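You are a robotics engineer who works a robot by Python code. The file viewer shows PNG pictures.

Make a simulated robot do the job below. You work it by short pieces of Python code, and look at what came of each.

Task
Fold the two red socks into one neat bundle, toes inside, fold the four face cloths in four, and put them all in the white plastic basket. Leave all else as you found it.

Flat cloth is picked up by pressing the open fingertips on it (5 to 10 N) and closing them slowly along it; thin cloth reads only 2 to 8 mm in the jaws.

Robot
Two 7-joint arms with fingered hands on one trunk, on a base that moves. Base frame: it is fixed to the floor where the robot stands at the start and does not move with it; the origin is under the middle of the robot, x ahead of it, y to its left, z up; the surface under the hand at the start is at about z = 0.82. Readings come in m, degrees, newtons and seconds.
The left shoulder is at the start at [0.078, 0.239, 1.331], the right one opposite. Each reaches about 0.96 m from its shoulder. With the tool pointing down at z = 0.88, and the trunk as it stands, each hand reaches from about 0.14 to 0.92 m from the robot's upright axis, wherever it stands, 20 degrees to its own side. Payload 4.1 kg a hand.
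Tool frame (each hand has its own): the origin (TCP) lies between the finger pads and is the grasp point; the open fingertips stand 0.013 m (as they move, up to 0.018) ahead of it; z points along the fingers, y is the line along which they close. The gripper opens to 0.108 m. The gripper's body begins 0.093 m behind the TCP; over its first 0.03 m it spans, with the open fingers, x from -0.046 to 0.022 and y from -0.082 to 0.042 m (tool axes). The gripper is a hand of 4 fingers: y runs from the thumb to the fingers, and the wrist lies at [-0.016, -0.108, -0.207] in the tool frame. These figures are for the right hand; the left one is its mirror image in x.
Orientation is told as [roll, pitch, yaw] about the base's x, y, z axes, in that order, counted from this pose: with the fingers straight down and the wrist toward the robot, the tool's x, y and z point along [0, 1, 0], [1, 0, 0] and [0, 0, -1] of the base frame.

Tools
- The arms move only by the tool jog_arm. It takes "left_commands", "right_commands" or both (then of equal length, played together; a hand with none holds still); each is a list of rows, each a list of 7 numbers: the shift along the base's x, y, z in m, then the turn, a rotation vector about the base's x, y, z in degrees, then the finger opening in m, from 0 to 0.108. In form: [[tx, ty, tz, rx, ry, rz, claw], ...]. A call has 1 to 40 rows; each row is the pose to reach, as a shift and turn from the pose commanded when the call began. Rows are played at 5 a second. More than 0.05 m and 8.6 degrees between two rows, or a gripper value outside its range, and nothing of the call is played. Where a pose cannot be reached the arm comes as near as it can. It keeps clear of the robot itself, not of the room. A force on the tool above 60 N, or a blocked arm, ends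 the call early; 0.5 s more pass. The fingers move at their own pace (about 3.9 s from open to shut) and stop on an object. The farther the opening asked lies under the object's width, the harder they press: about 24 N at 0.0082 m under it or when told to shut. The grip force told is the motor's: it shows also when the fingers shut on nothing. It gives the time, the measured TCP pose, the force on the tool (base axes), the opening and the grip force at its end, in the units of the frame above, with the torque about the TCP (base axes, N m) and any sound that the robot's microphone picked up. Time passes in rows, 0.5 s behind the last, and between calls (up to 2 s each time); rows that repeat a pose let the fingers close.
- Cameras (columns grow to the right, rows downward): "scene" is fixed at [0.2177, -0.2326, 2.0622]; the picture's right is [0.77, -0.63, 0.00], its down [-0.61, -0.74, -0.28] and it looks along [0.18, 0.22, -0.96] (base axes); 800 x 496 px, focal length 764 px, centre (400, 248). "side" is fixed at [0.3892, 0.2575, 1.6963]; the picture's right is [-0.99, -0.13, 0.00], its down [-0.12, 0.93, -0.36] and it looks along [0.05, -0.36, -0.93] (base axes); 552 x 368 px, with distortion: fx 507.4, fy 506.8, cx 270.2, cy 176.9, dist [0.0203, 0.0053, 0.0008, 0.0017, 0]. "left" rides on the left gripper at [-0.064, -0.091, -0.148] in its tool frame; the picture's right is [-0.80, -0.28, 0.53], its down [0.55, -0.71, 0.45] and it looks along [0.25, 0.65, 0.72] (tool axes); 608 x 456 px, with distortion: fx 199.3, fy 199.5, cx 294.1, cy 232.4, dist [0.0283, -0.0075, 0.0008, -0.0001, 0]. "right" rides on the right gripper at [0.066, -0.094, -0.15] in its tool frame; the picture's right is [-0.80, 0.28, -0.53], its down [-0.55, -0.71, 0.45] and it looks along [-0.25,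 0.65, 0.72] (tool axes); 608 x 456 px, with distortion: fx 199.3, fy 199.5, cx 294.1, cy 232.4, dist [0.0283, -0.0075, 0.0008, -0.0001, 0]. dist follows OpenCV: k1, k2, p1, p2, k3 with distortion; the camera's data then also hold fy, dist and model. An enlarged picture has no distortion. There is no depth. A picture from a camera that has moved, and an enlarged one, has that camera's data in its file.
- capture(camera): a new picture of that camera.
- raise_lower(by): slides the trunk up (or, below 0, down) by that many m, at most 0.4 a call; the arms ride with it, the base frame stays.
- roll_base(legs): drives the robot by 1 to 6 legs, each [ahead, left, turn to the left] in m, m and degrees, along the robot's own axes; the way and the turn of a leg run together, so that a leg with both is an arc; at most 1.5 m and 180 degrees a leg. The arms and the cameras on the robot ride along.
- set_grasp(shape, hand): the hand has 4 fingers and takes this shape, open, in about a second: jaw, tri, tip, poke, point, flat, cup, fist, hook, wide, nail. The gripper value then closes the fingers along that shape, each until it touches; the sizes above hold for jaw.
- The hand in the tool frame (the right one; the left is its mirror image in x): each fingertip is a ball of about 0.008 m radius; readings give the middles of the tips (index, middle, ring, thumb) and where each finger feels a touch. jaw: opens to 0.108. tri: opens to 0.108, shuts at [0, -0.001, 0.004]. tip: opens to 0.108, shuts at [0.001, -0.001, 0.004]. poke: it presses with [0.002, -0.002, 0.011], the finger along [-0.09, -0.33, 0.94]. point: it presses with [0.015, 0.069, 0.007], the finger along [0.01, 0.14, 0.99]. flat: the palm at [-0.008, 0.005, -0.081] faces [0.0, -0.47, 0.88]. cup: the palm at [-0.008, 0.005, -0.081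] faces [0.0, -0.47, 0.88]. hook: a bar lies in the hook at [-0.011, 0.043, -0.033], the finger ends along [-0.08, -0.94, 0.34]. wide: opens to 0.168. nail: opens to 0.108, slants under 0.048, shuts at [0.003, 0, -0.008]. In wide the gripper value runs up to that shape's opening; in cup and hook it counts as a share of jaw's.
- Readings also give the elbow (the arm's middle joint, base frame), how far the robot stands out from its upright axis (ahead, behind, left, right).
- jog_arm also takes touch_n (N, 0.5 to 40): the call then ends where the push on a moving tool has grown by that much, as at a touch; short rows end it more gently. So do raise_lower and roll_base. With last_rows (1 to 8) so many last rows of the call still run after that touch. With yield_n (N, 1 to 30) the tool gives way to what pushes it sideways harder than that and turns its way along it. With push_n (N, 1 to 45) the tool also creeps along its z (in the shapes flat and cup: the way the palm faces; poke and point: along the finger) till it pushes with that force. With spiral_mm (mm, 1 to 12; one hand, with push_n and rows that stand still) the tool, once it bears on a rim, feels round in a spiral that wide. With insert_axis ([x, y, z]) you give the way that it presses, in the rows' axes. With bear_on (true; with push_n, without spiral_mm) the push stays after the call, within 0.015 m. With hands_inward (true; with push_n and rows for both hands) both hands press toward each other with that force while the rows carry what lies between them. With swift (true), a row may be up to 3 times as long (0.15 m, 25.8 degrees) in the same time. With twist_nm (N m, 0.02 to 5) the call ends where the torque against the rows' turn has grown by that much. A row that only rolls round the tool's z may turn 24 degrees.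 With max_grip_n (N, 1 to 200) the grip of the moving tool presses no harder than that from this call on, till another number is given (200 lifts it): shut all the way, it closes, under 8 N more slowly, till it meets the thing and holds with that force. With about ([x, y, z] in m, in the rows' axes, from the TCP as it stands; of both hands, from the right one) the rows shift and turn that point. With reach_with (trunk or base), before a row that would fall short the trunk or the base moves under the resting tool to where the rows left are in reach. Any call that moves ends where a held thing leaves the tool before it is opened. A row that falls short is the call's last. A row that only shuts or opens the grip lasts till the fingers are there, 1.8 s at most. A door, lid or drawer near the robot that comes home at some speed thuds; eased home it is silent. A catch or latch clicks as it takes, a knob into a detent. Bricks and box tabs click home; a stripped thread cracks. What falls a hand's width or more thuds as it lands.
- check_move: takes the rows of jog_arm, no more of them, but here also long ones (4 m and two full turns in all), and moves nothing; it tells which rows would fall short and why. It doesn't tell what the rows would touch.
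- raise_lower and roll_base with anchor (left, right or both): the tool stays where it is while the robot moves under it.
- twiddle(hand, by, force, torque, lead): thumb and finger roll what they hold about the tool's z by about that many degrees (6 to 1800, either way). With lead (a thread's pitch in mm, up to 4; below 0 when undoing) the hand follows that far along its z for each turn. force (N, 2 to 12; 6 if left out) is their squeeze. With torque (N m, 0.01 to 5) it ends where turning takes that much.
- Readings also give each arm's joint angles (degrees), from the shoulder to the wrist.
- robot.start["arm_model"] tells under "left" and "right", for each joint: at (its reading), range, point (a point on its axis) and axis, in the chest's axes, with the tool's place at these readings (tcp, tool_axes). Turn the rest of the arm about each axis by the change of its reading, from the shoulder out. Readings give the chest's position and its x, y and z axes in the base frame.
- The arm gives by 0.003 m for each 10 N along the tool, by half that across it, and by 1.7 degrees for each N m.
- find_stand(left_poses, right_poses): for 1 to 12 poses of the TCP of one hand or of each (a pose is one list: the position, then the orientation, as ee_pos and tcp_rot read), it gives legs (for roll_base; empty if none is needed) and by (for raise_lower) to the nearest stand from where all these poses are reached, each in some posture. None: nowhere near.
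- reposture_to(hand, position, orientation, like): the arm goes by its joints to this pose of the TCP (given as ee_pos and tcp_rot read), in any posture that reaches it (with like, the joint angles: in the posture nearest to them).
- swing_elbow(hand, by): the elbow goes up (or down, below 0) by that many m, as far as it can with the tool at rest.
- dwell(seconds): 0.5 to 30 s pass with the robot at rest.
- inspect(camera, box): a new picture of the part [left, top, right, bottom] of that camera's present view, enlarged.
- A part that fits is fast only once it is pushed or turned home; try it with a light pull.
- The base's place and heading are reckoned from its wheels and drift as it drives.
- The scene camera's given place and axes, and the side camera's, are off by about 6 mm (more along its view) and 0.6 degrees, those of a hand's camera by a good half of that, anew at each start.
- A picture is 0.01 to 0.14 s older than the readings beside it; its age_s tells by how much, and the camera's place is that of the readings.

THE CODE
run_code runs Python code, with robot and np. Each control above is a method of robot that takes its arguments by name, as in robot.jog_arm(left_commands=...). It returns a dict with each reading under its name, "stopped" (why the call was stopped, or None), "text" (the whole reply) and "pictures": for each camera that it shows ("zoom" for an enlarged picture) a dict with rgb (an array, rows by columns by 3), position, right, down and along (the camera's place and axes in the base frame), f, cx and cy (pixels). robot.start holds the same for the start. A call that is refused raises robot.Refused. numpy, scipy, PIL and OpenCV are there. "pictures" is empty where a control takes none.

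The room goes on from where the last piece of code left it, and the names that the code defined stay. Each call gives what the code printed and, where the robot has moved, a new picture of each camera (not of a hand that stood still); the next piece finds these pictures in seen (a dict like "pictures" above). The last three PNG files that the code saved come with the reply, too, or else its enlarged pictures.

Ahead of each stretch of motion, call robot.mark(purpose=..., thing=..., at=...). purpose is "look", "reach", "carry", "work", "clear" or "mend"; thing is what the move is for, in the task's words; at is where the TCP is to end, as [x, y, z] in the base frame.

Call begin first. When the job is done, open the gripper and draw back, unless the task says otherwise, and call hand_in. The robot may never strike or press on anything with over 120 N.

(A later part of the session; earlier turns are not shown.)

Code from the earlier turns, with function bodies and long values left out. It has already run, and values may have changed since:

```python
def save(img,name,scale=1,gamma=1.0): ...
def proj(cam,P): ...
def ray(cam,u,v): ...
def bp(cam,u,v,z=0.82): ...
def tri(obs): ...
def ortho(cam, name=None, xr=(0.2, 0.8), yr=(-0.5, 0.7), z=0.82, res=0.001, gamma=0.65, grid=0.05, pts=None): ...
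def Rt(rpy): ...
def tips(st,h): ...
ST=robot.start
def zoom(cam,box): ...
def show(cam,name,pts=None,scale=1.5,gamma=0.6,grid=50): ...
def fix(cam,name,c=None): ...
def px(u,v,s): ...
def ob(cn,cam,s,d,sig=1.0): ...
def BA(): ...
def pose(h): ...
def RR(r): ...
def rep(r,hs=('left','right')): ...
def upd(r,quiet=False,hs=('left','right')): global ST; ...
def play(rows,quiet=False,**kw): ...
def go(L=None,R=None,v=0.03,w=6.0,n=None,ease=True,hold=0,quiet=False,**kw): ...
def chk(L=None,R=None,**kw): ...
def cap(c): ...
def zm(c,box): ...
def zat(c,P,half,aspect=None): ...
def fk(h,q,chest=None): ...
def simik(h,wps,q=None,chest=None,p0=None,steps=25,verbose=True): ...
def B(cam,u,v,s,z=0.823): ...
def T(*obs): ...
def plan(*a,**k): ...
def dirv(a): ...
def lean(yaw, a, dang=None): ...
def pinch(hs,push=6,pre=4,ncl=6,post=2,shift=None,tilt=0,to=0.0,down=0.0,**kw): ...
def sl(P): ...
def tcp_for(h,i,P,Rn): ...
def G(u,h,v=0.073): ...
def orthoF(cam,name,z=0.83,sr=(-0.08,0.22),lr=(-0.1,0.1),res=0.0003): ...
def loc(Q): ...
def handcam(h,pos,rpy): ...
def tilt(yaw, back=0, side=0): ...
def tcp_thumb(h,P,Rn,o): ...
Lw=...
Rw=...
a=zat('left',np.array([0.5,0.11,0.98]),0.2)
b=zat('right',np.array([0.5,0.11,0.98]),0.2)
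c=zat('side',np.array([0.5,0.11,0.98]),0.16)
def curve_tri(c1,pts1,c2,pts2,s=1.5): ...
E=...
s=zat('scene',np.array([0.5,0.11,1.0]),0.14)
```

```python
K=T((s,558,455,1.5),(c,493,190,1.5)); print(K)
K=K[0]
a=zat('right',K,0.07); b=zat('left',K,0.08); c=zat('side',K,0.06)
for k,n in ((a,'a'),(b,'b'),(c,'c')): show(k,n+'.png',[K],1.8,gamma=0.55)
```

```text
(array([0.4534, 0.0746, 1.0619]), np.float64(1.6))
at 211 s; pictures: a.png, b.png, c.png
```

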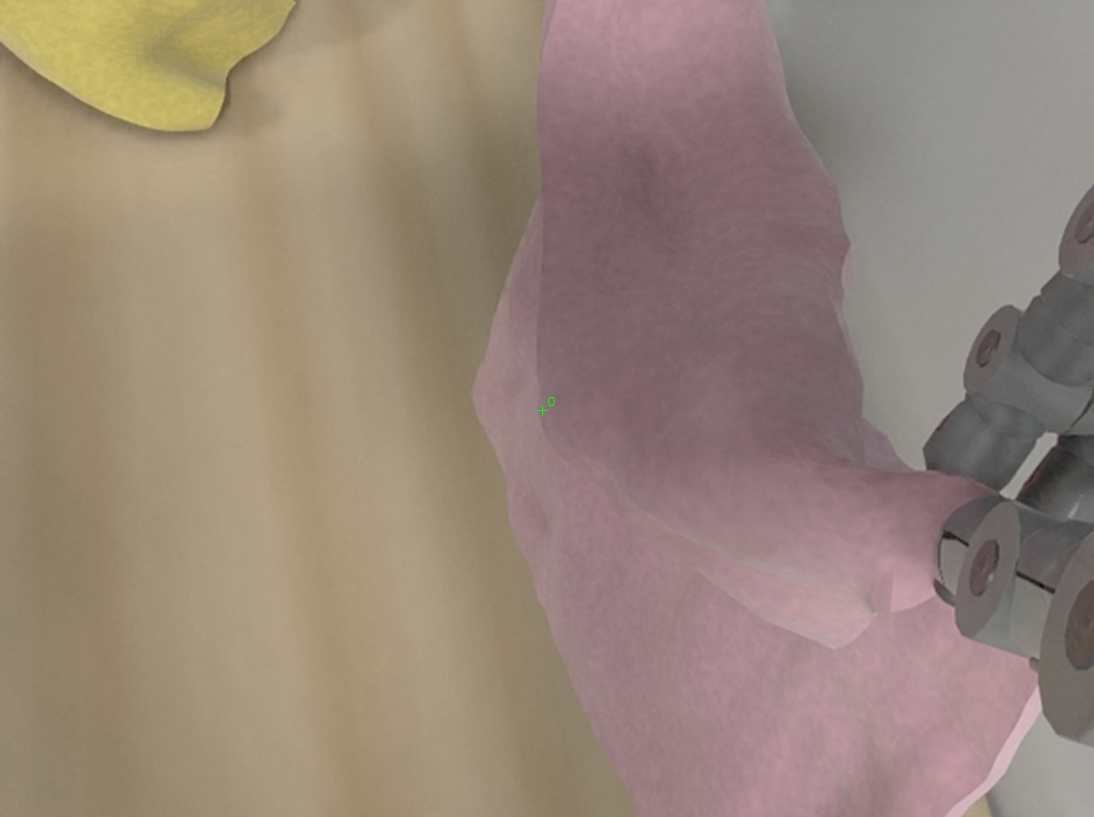

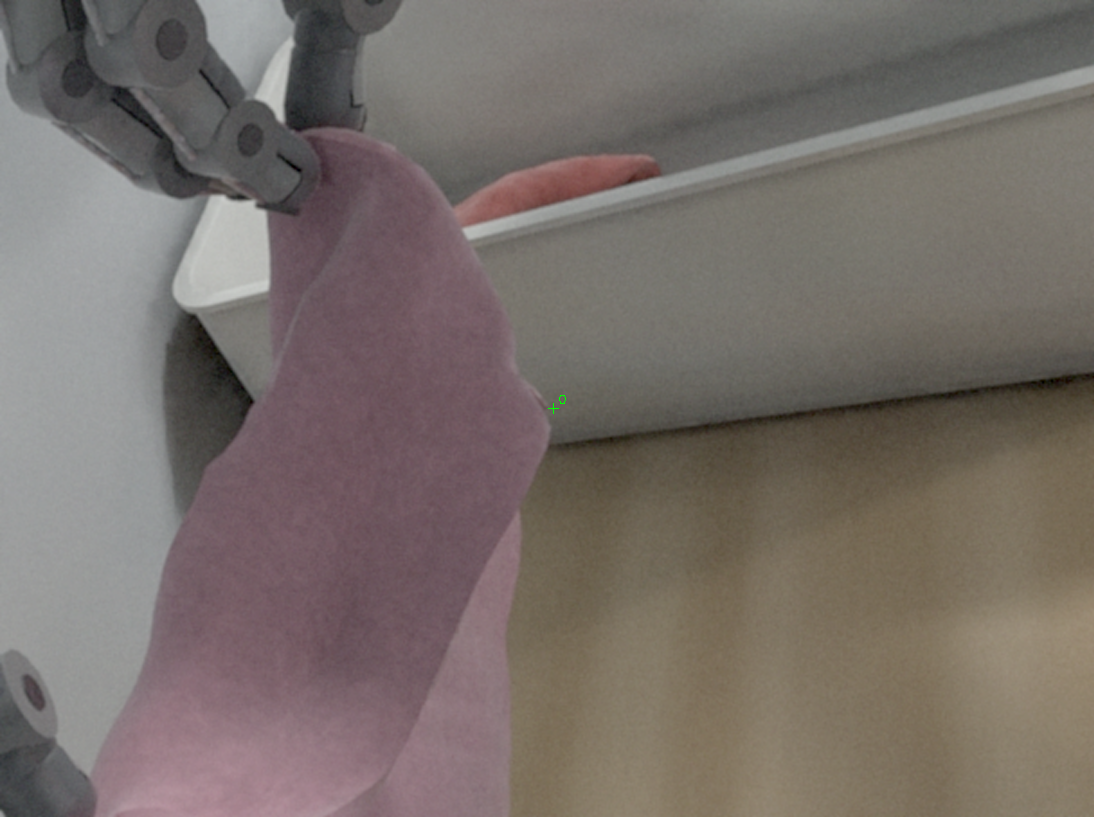

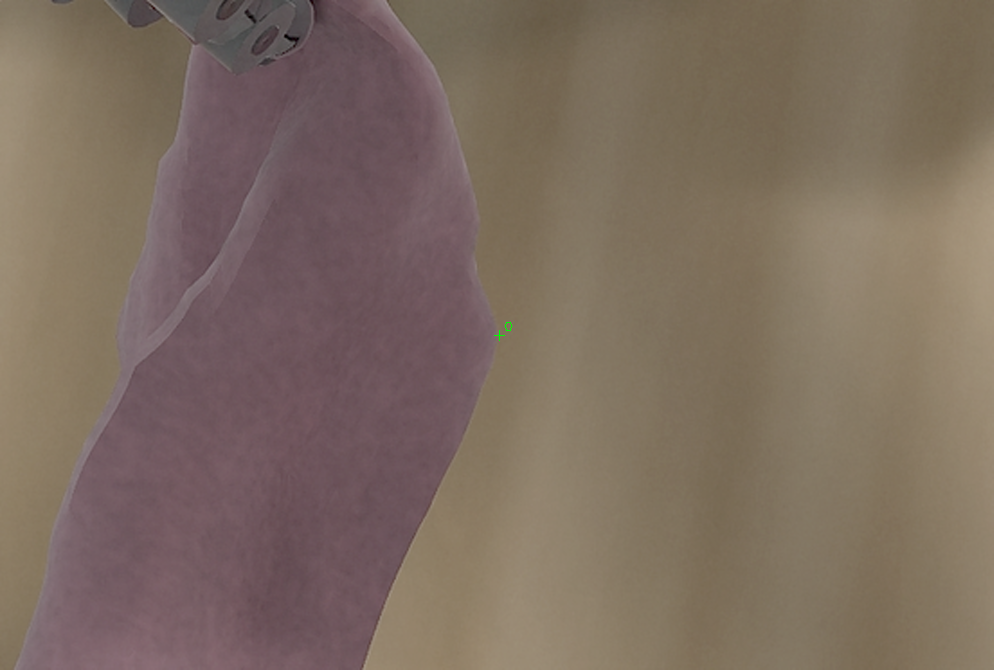

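```python
robot.mark(purpose='mend',thing='pink face cloth: free the folded-under corner',at=[0.47,-0.01,1.07])
p,Rn=pose('right')
rows=np.zeros((8,7)); rows[:,6]=0.033
sh=np.array([-0.02,-0.035,0.0])
for i,k in enumerate([0,0,0,0.1,0.35,0.65,0.9,1.0]): rows[i,:3]=k*sh
r=play({'right':rows})
r=upd(robot.dwell(seconds=0.5),True)
a=zat('right',np.array([0.5,0.17,0.96]),0.2)
b=zat('left',np.array([0.5,0.17,0.96]),0.16)
c=zat('scene',np.array([0.5,0.17,0.96]),0.14)
for k,n in ((a,'a'),(b,'b'),(c,'c')): show(k,n+'.png',[],1.5)
print(ST['left_width'],ST['left_finger_force'])
```

```text
t 213.5 stopped: None
  right [0.4739, -0.0149, 1.1097] [0.0, -9.8, 48.0] F [-0.6, 0.8, 0.3] w 0.0318 g 0.0 q [38.5, 42.7, -63.5, 138.7, 22.1, -69.8, 45.9]
  | right joints allow a turn about the tool's z of: [50.0, -300.0]
0.0038 23.9
at 216 s; pictures: scene, right, side, a.png, b.png, c.png
```

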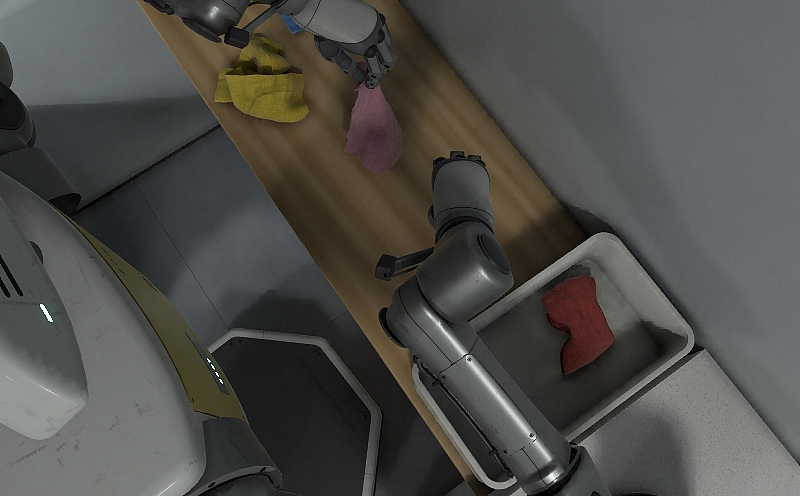

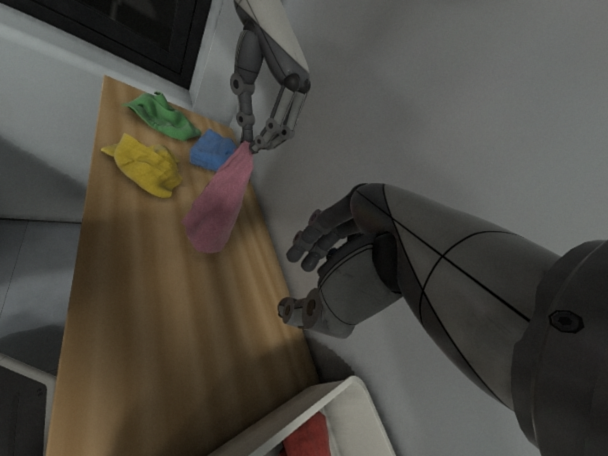

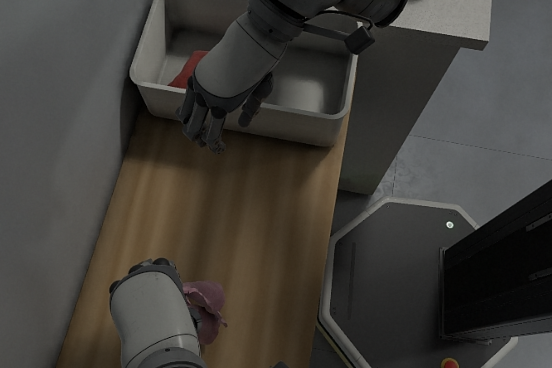

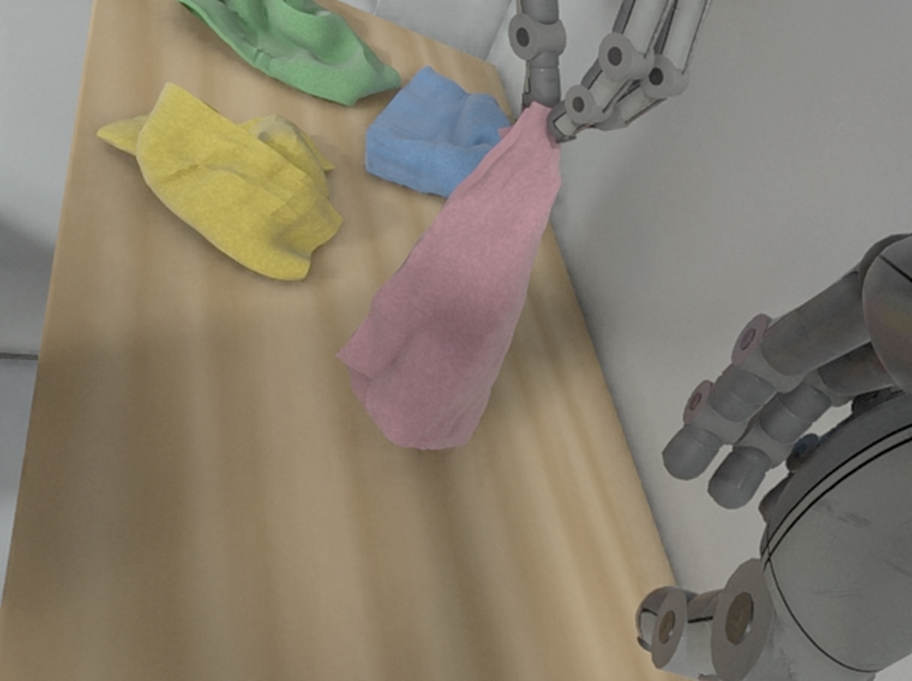

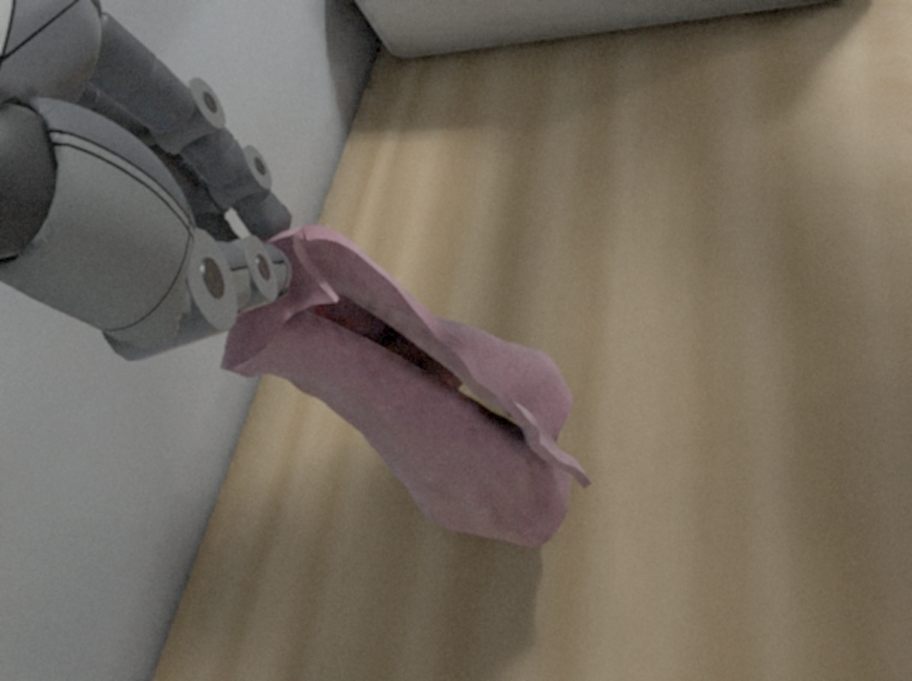

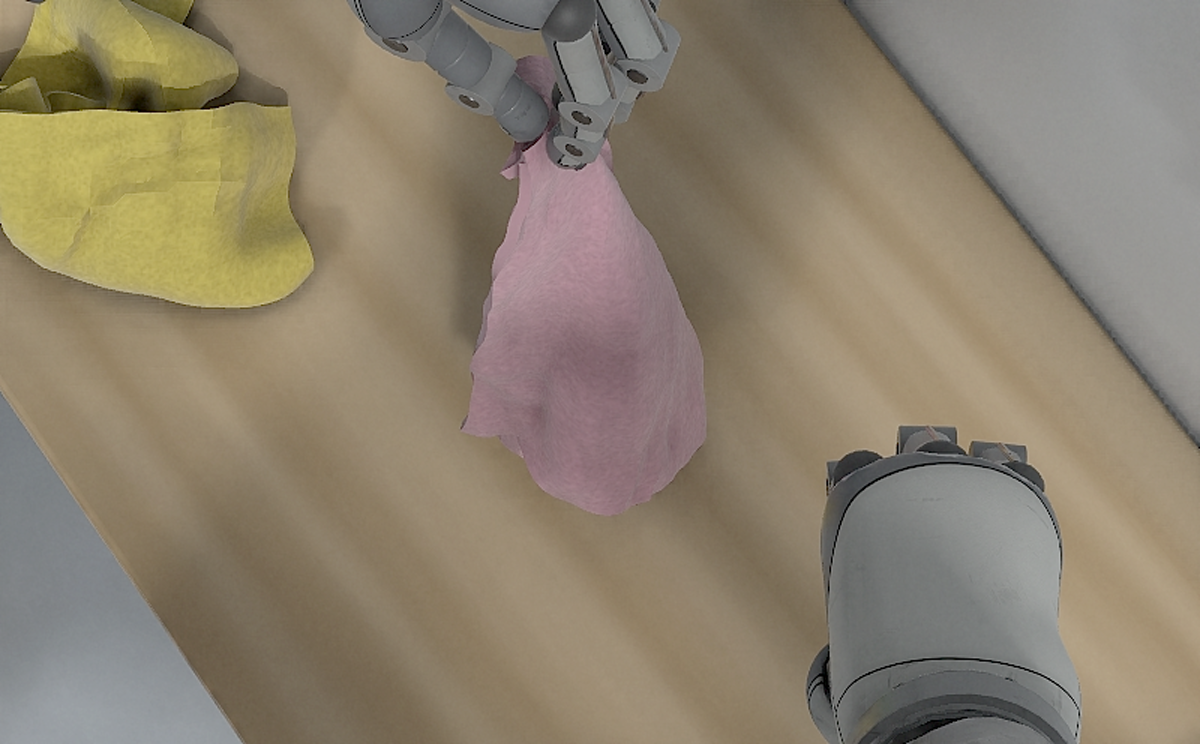

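```python
d=zat('side',np.array([0.5,0.19,0.92]),0.1); show(d,'a.png',[],1.5)
P2=T((a,337,355,1.5),(b,588,483,1.5),(c,462,429,1.5)); print(P2); P2=P2[0]
print('edge up',T((a,372,305,1.5),(b,520,408,1.5),(c,470,365,1.5)))
print('edge low',T((a,365,380,1.5),(c,500,437,1.5)))
print('bottom',T((a,420,448,1.5),(c,610,515,1.5)), T((b,570,400,1.5),(c,610,515,1.5)))
e=zat('right',P2,0.08); f=zat('left',P2,0.07)
show(e,'b.png',[P2],1.6); show(f,'c.png',[P2],1.6)
```

```text
(array([0.4589, 0.2054, 0.897 ]), np.float64(3.0))
edge up (array([0.4649, 0.1959, 0.962 ]), np.float64(9.6))
edge low (array([0.4765, 0.2024, 0.874 ]), np.float64(6.2))
bottom (array([0.4843, 0.1339, 0.9075]), np.float64(12.7)) (array([0.4865, 0.1568, 0.8497]), np.float64(7.2))
at 216 s; pictures: a.png, b.png, c.png
```

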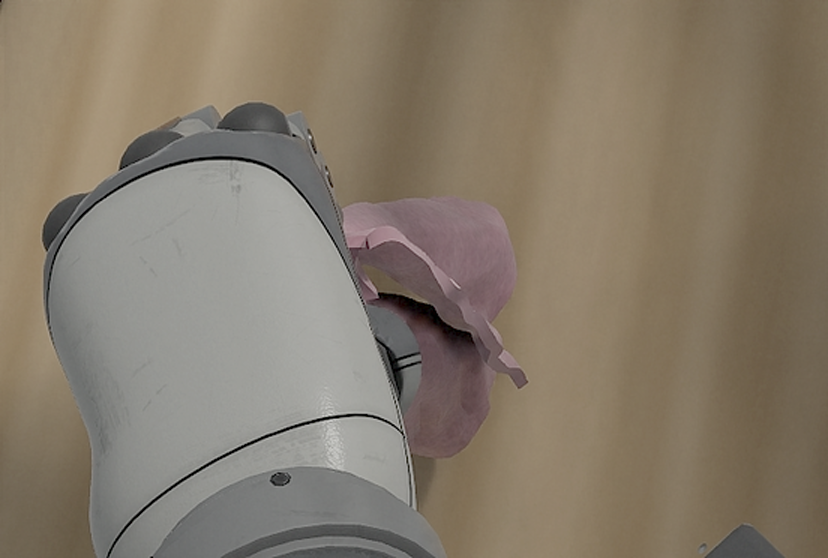

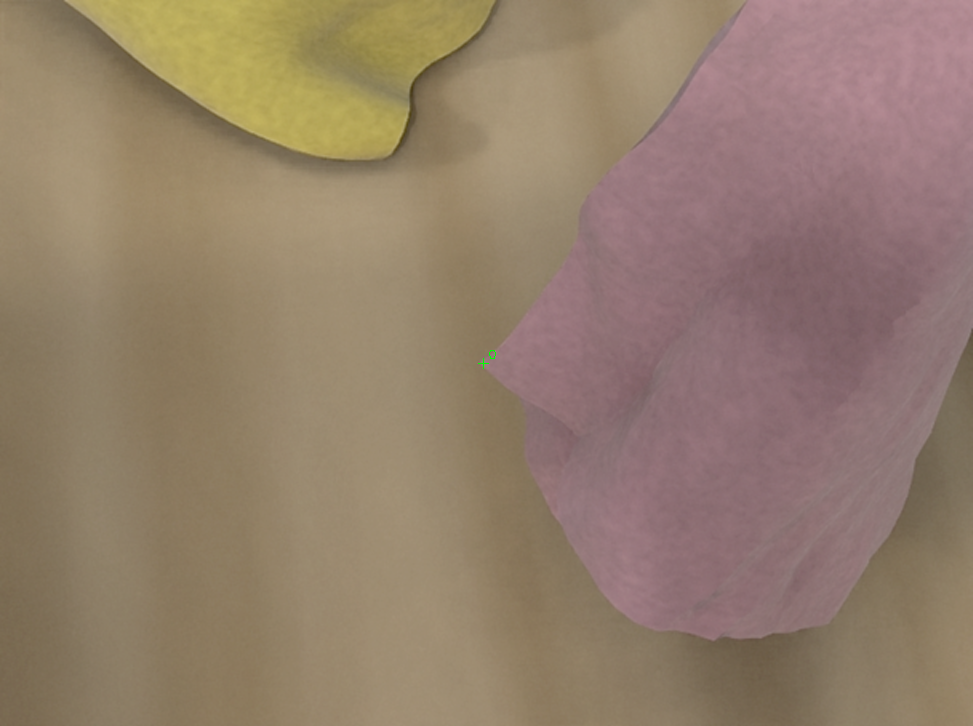

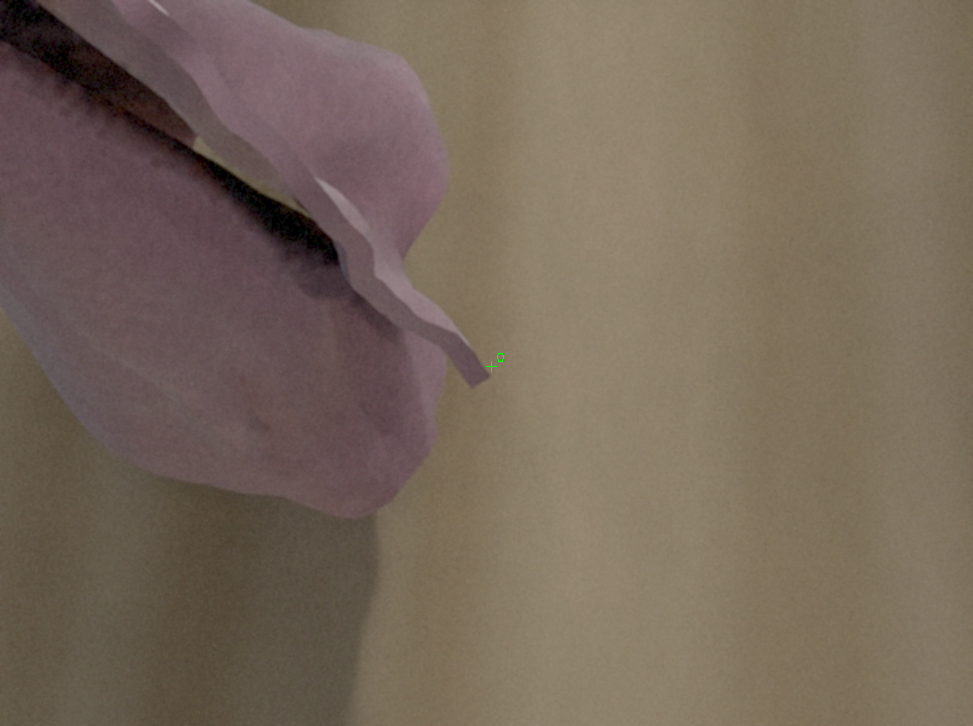

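```python
Lw=[([0.512,0.222,1.055],lean(-45,-10),0),([0.524,0.27,1.0],lean(-38,-12),0),([0.536,0.325,0.962],lean(-35,-14),0)]
Rw=[([0.46,0.0,1.06],tilt(44,-8,0),0.032),([0.44,0.04,1.0],tilt(40,-6,0),0.032),([0.425,0.09,0.945],lean(35,-5),0.032)]
chk(L=Lw,R=Rw,v=0.018)
simik('right',[(w[0],w[1]) for w in Rw]+[([0.48,0.21,0.832],lean(35,-5))])
```

```text
14 rows
every row is in reach
left fingertips at the last pose, as now bent (base frame): [[0.541, 0.312, 0.96], [0.549, 0.329, 0.961], [0.555, 0.345, 0.963], [0.53, 0.327, 0.96]]
right fingertips at the last pose, as now bent (base frame): [[0.44, 0.111, 0.943], [0.45, 0.096, 0.943], [0.461, 0.082, 0.948], [0.406, 0.074, 0.94]]
right [0.46 0.   1.06] err 0.000 q [ 34.  37. -68. 134.  13. -72.  48.] elbow [ 0.298 -0.426  1.163] wrist [ 0.373 -0.106  1.25 ]
right [0.44 0.04 1.  ] err 0.000 q [ 30.  28. -73. 125.   4. -73.  52.] elbow [ 0.278 -0.377  1.119] wrist [ 0.351 -0.055  1.194]
right [0.425 0.09  0.945] err 0.000 q [ 26.  19. -77. 114.  -5. -73.  56.] elbow [ 0.255 -0.319  1.086] wrist [0.331 0.005 1.142]
right [0.48  0.21  0.832] err 0.000 q [ 30.  -1. -79.  72.  -8. -52.  62.] elbow [ 0.266 -0.185  1.085] wrist [0.386 0.125 1.029]
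at 216 s; pictures: scene, side
```

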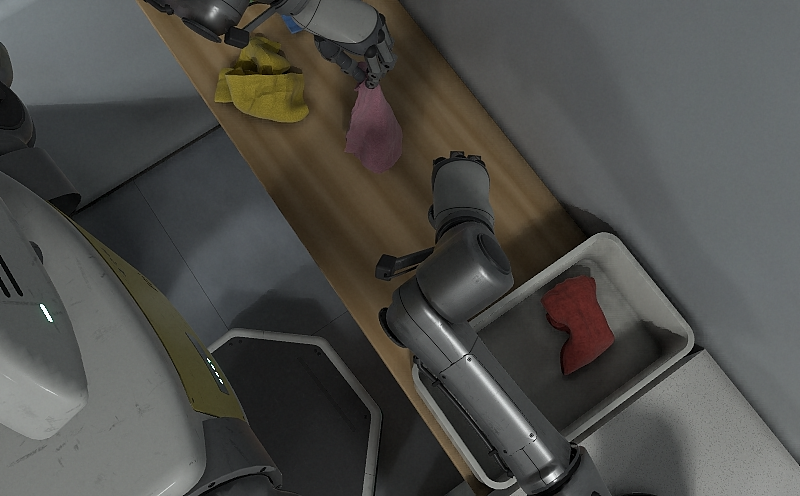

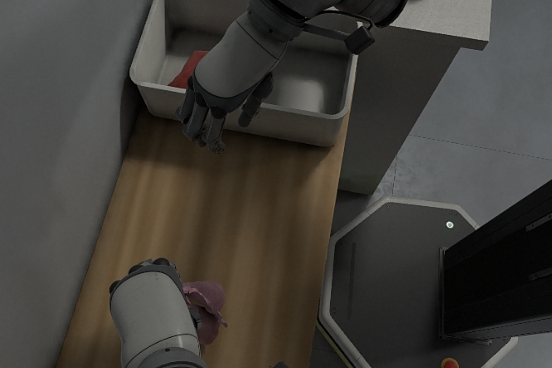

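```python
robot.mark(purpose='reach',thing='pink face cloth, true second corner',at=[0.48,0.21,0.832])
r=go(L=Lw,R=Rw,v=0.018)
P=np.array([0.49,0.22,0.85])
a=zat('right',P,0.11); b=zat('left',P,0.11); c=zat('scene',P,0.12)
for k,n in ((a,'a'),(b,'b'),(c,'c')): show(k,n+'.png',[],1.5)
```

```text
t 219.9 stopped: None
  left [0.5358, 0.3256, 0.9614] [0.0, -13.8, -35.1] F [-0.2, -1.1, 1.5] w 0.0038 g 24.4 q [7.9, 66.6, -44.6, 113.8, 32.0, -20.7, 24.3]
  right [0.4248, 0.09, 0.9456] [-0.3, -5.0, 35.1] F [0.2, -2.5, 0.2] w 0.0315 g 0.1 q [25.8, 18.7, -76.9, 114.2, -5.7, -74.0, 56.1]
  | left joints allow a turn about the tool's z of: [20.0, -150.0]
  | right joints allow a turn about the tool's z of: [60.0, -80.0]
at 220 s; pictures: scene, right, left, side, a.png, b.png, c.png
```

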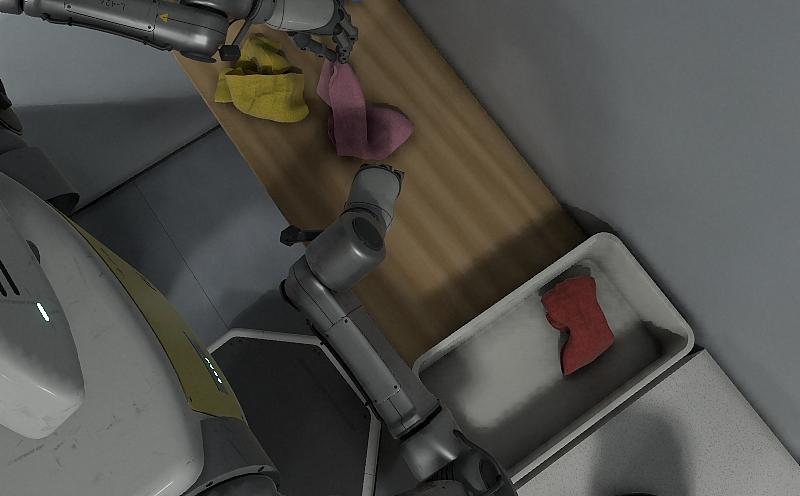

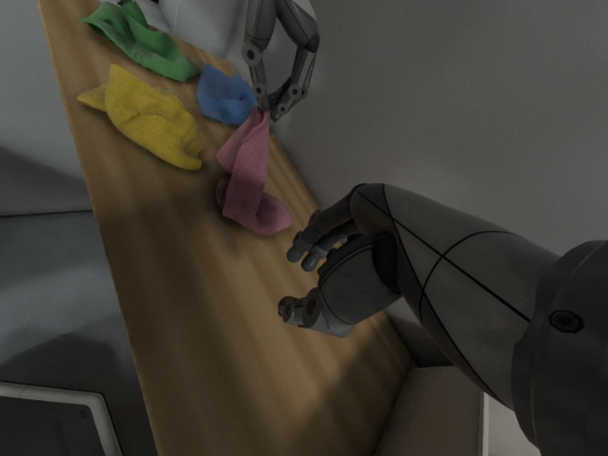

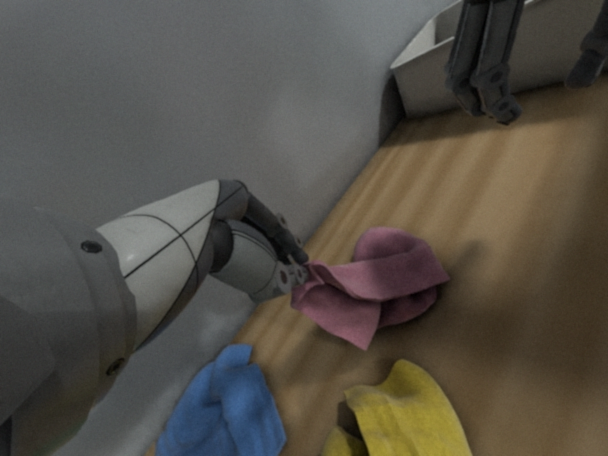

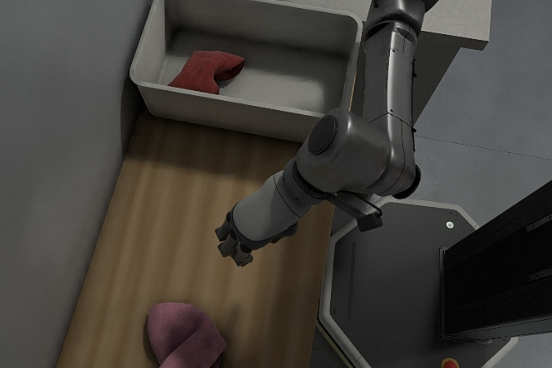

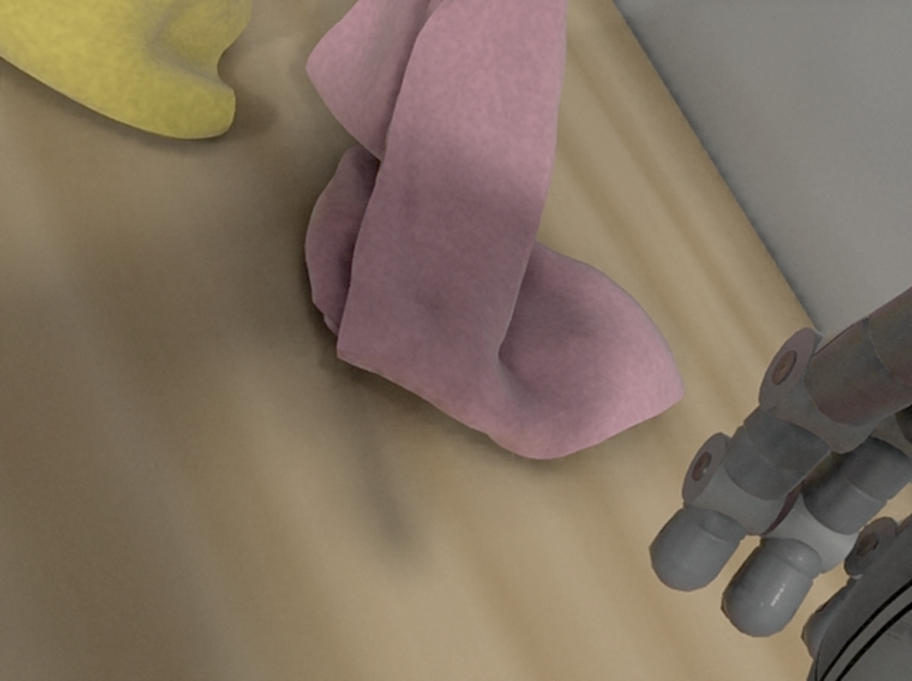

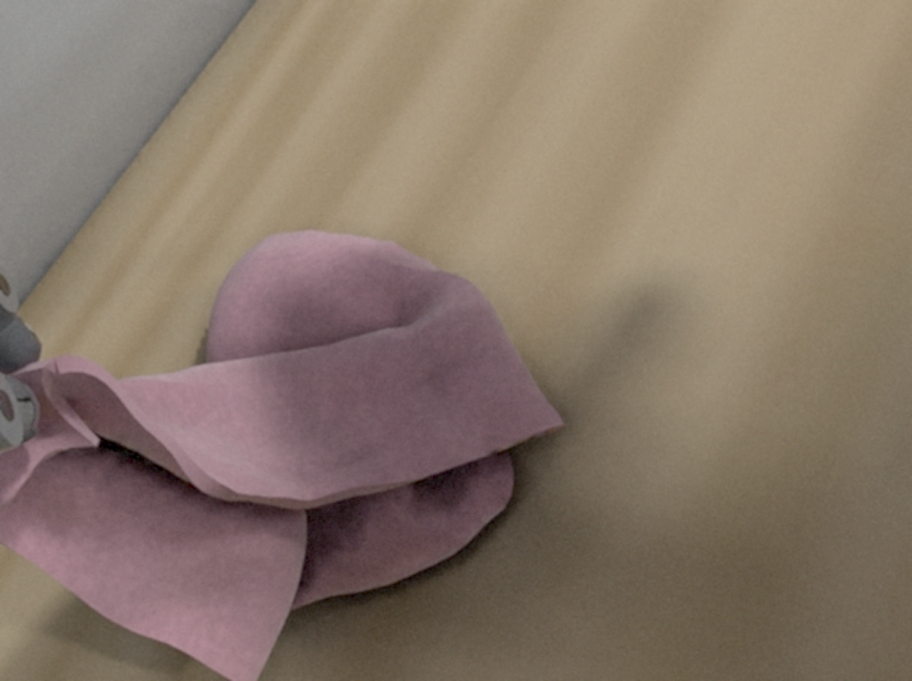

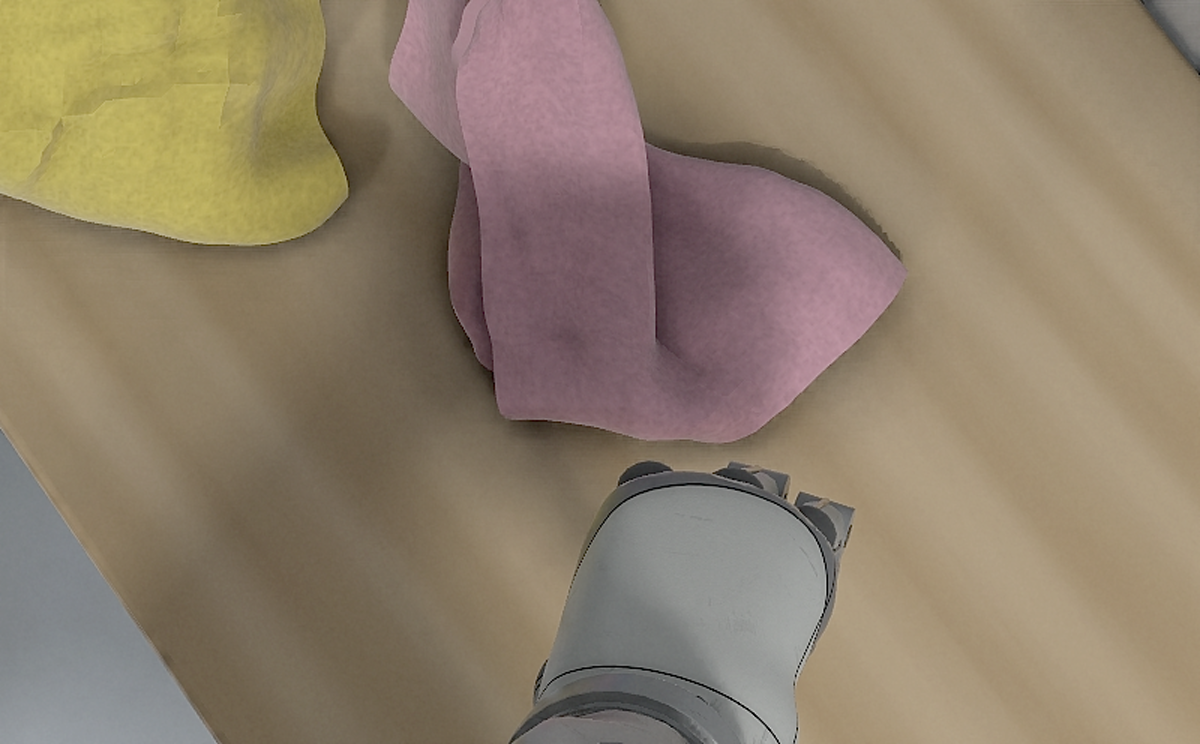

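```python
P2=T((a,338,353,1.5),(b,563,425,1.5),(c,503,416,1.5)); print(P2); P2=P2[0]
print('dent',T((a,500,356,1.5),(b,408,327,1.5),(c,657,341,1.5)))
print('lower edge')
E=curve_tri(b,[(540,390),(515,345),(495,310),(470,280)],a,[(338,353),(390,380),(440,408),(490,436),(530,458)])
print('upper edge')
E2=curve_tri(b,[(510,445),(450,468),(380,490),(310,503),(230,497)],a,[(338,353),(348,290),(360,230),(380,165),(400,70),(430,10)])
print('under',T((a,333,330,1.5),(b,512,455,1.5),(c,492,370,1.5)),B(b,513,490,1.5,0.83),B(c,450,270,1.5,0.83))
e=zat('right',P2,0.045); f=zat('left',P2,0.045); g=zat('side',P2,0.05)
show(e,'a.png',[P2],1.5); show(f,'b.png',[P2],1.5); show(g,'c.png',[P2],1.5)
```

```text
(array([0.4601, 0.2322, 0.8357]), np.float64(3.3))
dent (array([0.511 , 0.2168, 0.8436]), np.float64(5.7))
lower edge
(540, 390) [0.471 0.222 0.834] 0.1
(515, 345) [0.482 0.208 0.834] 0.1
(495, 310) [0.492 0.196 0.834] 0.1
(470, 280) [0.505 0.185 0.832] 0.0
upper edge
(510, 445) [0.468 0.248 0.846] 0.0
(450, 468) [0.477 0.263 0.852] 0.1
(380, 490) [0.489 0.279 0.858] 0.1
(310, 503) [0.497 0.295 0.875] 0.1
(230, 497) [0.506 0.308 0.896] 0.1
under (array([0.468 , 0.246 , 0.8313]), np.float64(7.5)) [0.4677 0.2546 0.83  ] [0.4781 0.2876 0.83  ]
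at 220 s; pictures: a.png, b.png, c.png
```

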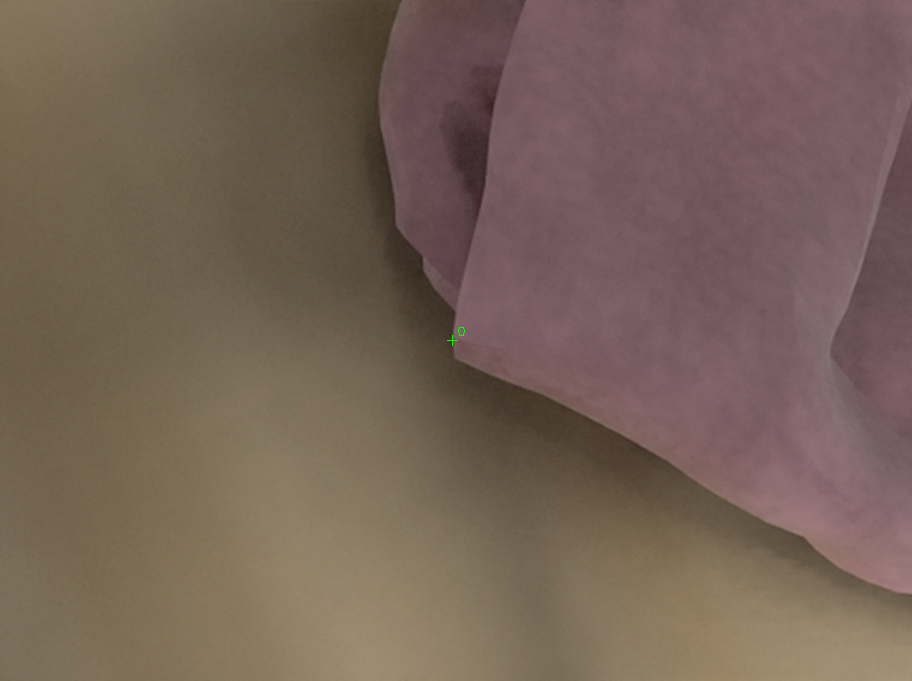

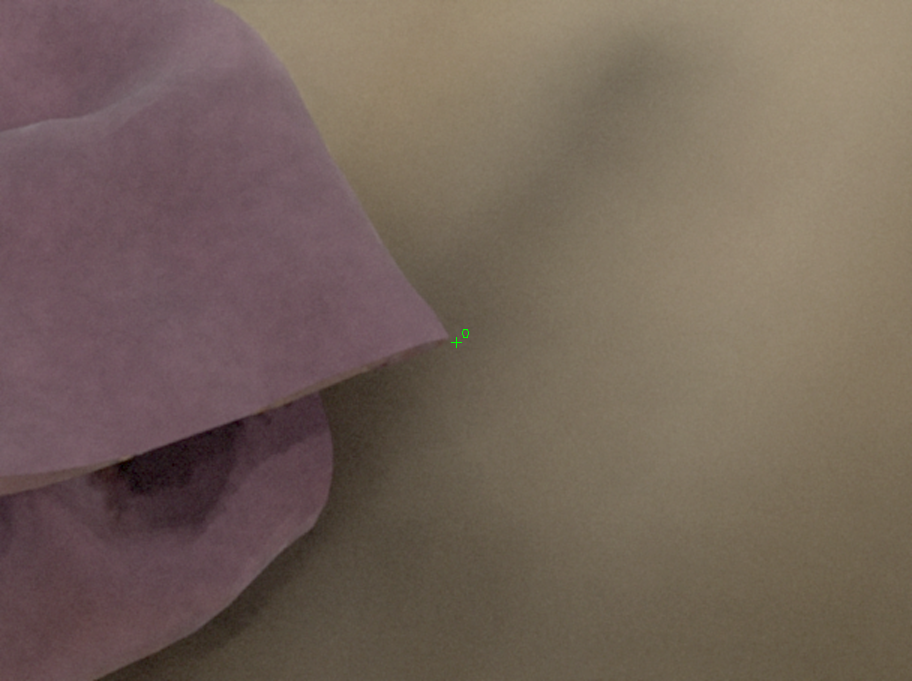

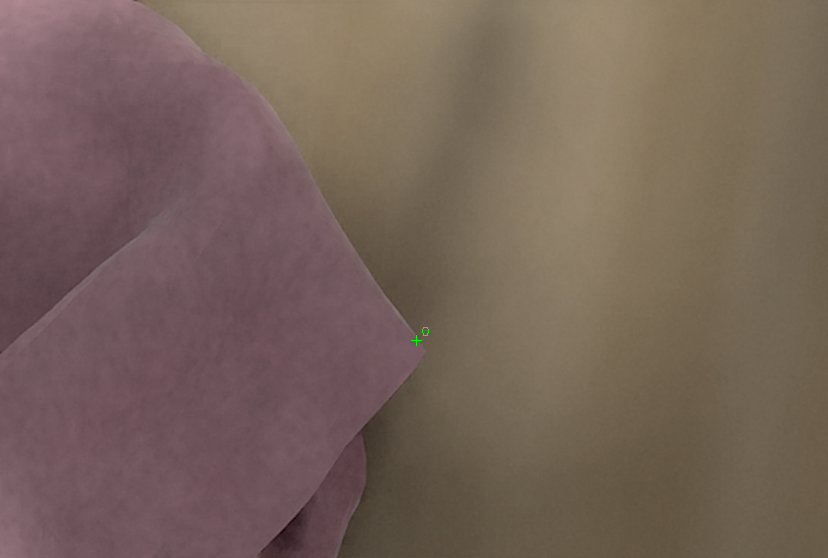

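```python
Rn=lean(5,-30)
def th(P): return tcp_for('right',3,P,Rn)
Rw=[(th([0.425,0.20,0.875]),Rn,0.032),(th([0.441,0.2315,0.833]),Rn,0.032),(th([0.447,0.232,0.8292]),Rn,0.032),(th([0.461,0.233,0.8292]),Rn,0.032)]
chk(R=Rw,v=0.02)
q=simik('right',[(w[0],w[1]) for w in Rw])
```

```text
13 rows
right hand would fall short: row 11, 12, 13 (row 11: the arm would meet the robot's body; short by 0.008 m and 0.0 degrees; the last pose is in reach with the trunk moved by -0.05 m; with reach_with the robot looks for a place from which the rows are in reach)
right fingertips at the last pose, as now bent (base frame): [[0.502, 0.248, 0.852], [0.504, 0.229, 0.852], [0.504, 0.211, 0.856], [0.461, 0.233, 0.829]]
right [0.444 0.203 0.889] err 0.000 q [ 18.  -7. -82.  68. -53. -75.  98.] elbow [ 0.182 -0.153  1.057] wrist [0.249 0.17  1.014]
right [0.46  0.235 0.847] err 0.000 q [ 21. -14. -84.  50. -53. -69. 108.] elbow [ 0.19  -0.107  1.073] wrist [0.265 0.202 0.972]
right [0.466 0.235 0.844] err 0.000 q [ 21. -15. -83.  48. -53. -69. 109.] elbow [ 0.193 -0.103  1.076] wrist [0.271 0.202 0.969]
right [0.48  0.236 0.844] err 0.000 q [ 23. -15. -83.  46. -52. -67. 109.] elbow [ 0.2   -0.099  1.08 ] wrist [0.285 0.203 0.969]
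at 220 s; pictures: scene, side
```

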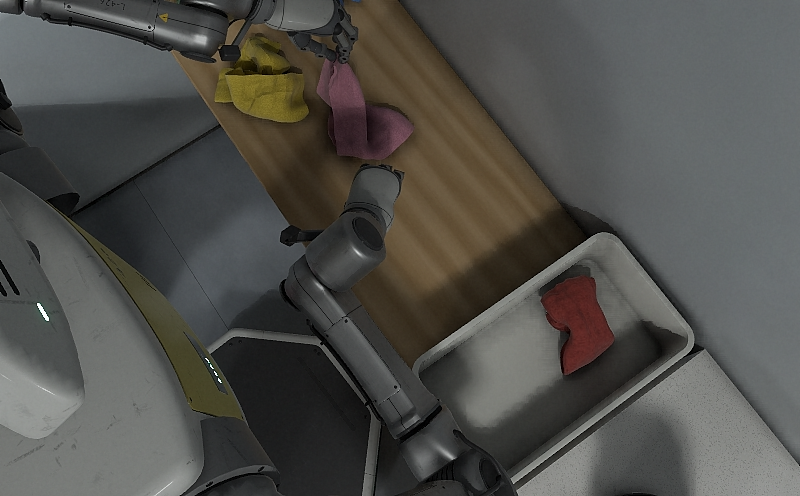

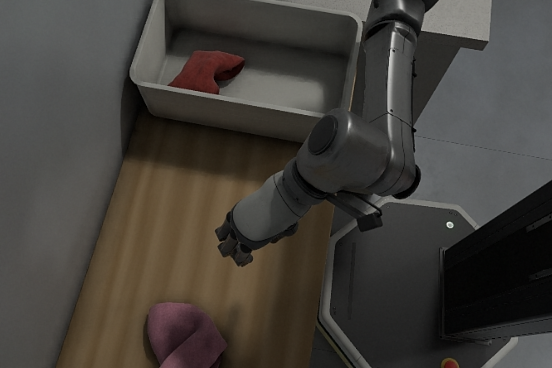

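```python
for yaw,bk,sd in [(10,-28,-15),(15,-28,-15),(10,-28,-22)]:
    Rn=tilt(yaw,bk,sd)
    Rw=[(th([0.425,0.195,0.875]),Rn,0.032),(th([0.441,0.229,0.833]),Rn,0.032),(th([0.447,0.2305,0.8292]),Rn,0.032),(th([0.461,0.233,0.8292]),Rn,0.032)]
    print(yaw,bk,sd); chk(R=Rw,v=0.02); simik('right',[(w[0],w[1]) for w in Rw[-1:]])
```

```text
10 -28 -15
12 rows
every row is in reach
right fingertips at the last pose, as now bent (base frame): [[0.5, 0.251, 0.853], [0.506, 0.233, 0.848], [0.51, 0.215, 0.848], [0.461, 0.233, 0.829]]
right [0.481 0.237 0.843] err 0.000 q [ 18.  -6. -74.  57. -62. -46. 113.] elbow [ 0.191 -0.161  1.058] wrist [0.308 0.137 0.965]
15 -28 -15
12 rows
every row is in reach
right fingertips at the last pose, as now bent (base frame): [[0.499, 0.254, 0.853], [0.506, 0.237, 0.848], [0.512, 0.22, 0.848], [0.461, 0.233, 0.829]]
right [0.48  0.239 0.843] err 0.000 q [ 18.  -5. -72.  58. -63. -39. 110.] elbow [ 0.191 -0.17   1.056] wrist [0.317 0.124 0.965]
10 -28 -22
12 rows
every row is in reach
right fingertips at the last pose, as now bent (base frame): [[0.5, 0.251, 0.854], [0.506, 0.234, 0.848], [0.512, 0.216, 0.845], [0.461, 0.233, 0.829]]
right [0.481 0.237 0.843] err 0.000 q [ 16.  -5. -68.  58. -70. -35. 120.] elbow [ 0.179 -0.173  1.052] wrist [0.317 0.114 0.956]
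at 220 s; pictures: scene, side
```

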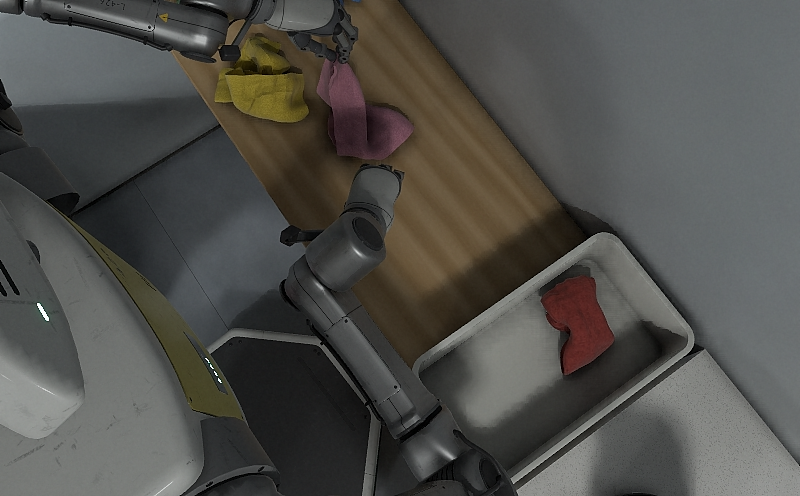

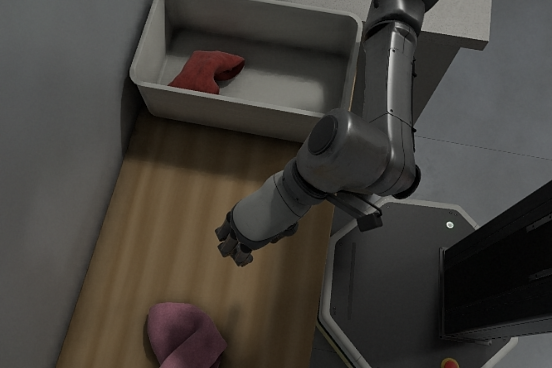

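```python
Rn=tilt(10,-31,-14)
Rw=[(th([0.425,0.19,0.878]),Rn,0.032),(th([0.440,0.2285,0.834]),Rn,0.032),(th([0.447,0.2305,0.8294]),Rn,0.032),(th([0.461,0.233,0.8294]),Rn,0.032)]
robot.mark(purpose='reach',thing='pink face cloth, true second corner',at=Rw[-1][0].round(3).tolist())
r=go(R=Rw,v=0.016)
print(tips(ST,'right').round(4))
P=np.array([0.475,0.235,0.84])
a=zat('right',P,0.05); b=zat('left',P,0.055); c=zat('scene',P,0.06)
for k,n in ((a,'a'),(b,'b'),(c,'c')): show(k,n+'.png',[],1.5)
```

```text
t 223.4 stopped: None
  right [0.4787, 0.2374, 0.8438] [14.1, -30.9, 10.0] F [-1.5, 1.5, 1.2] w 0.0322 g 0.0 q [26.2, -3.9, -87.7, 57.8, -54.2, -55.4, 121.2]
  | right_touch: [-, -, -, [-0.0079, -0.0241, 0.0113]]
  | right joints allow a turn about the tool's z of: [0.0, -110.0]
[[0.4983 0.2508 0.8547]
 [0.5035 0.2326 0.8509]
 [0.5084 0.2152 0.8516]
 [0.4602 0.2342 0.8297]]
at 223 s; pictures: scene, right, side, a.png, b.png, c.png
```

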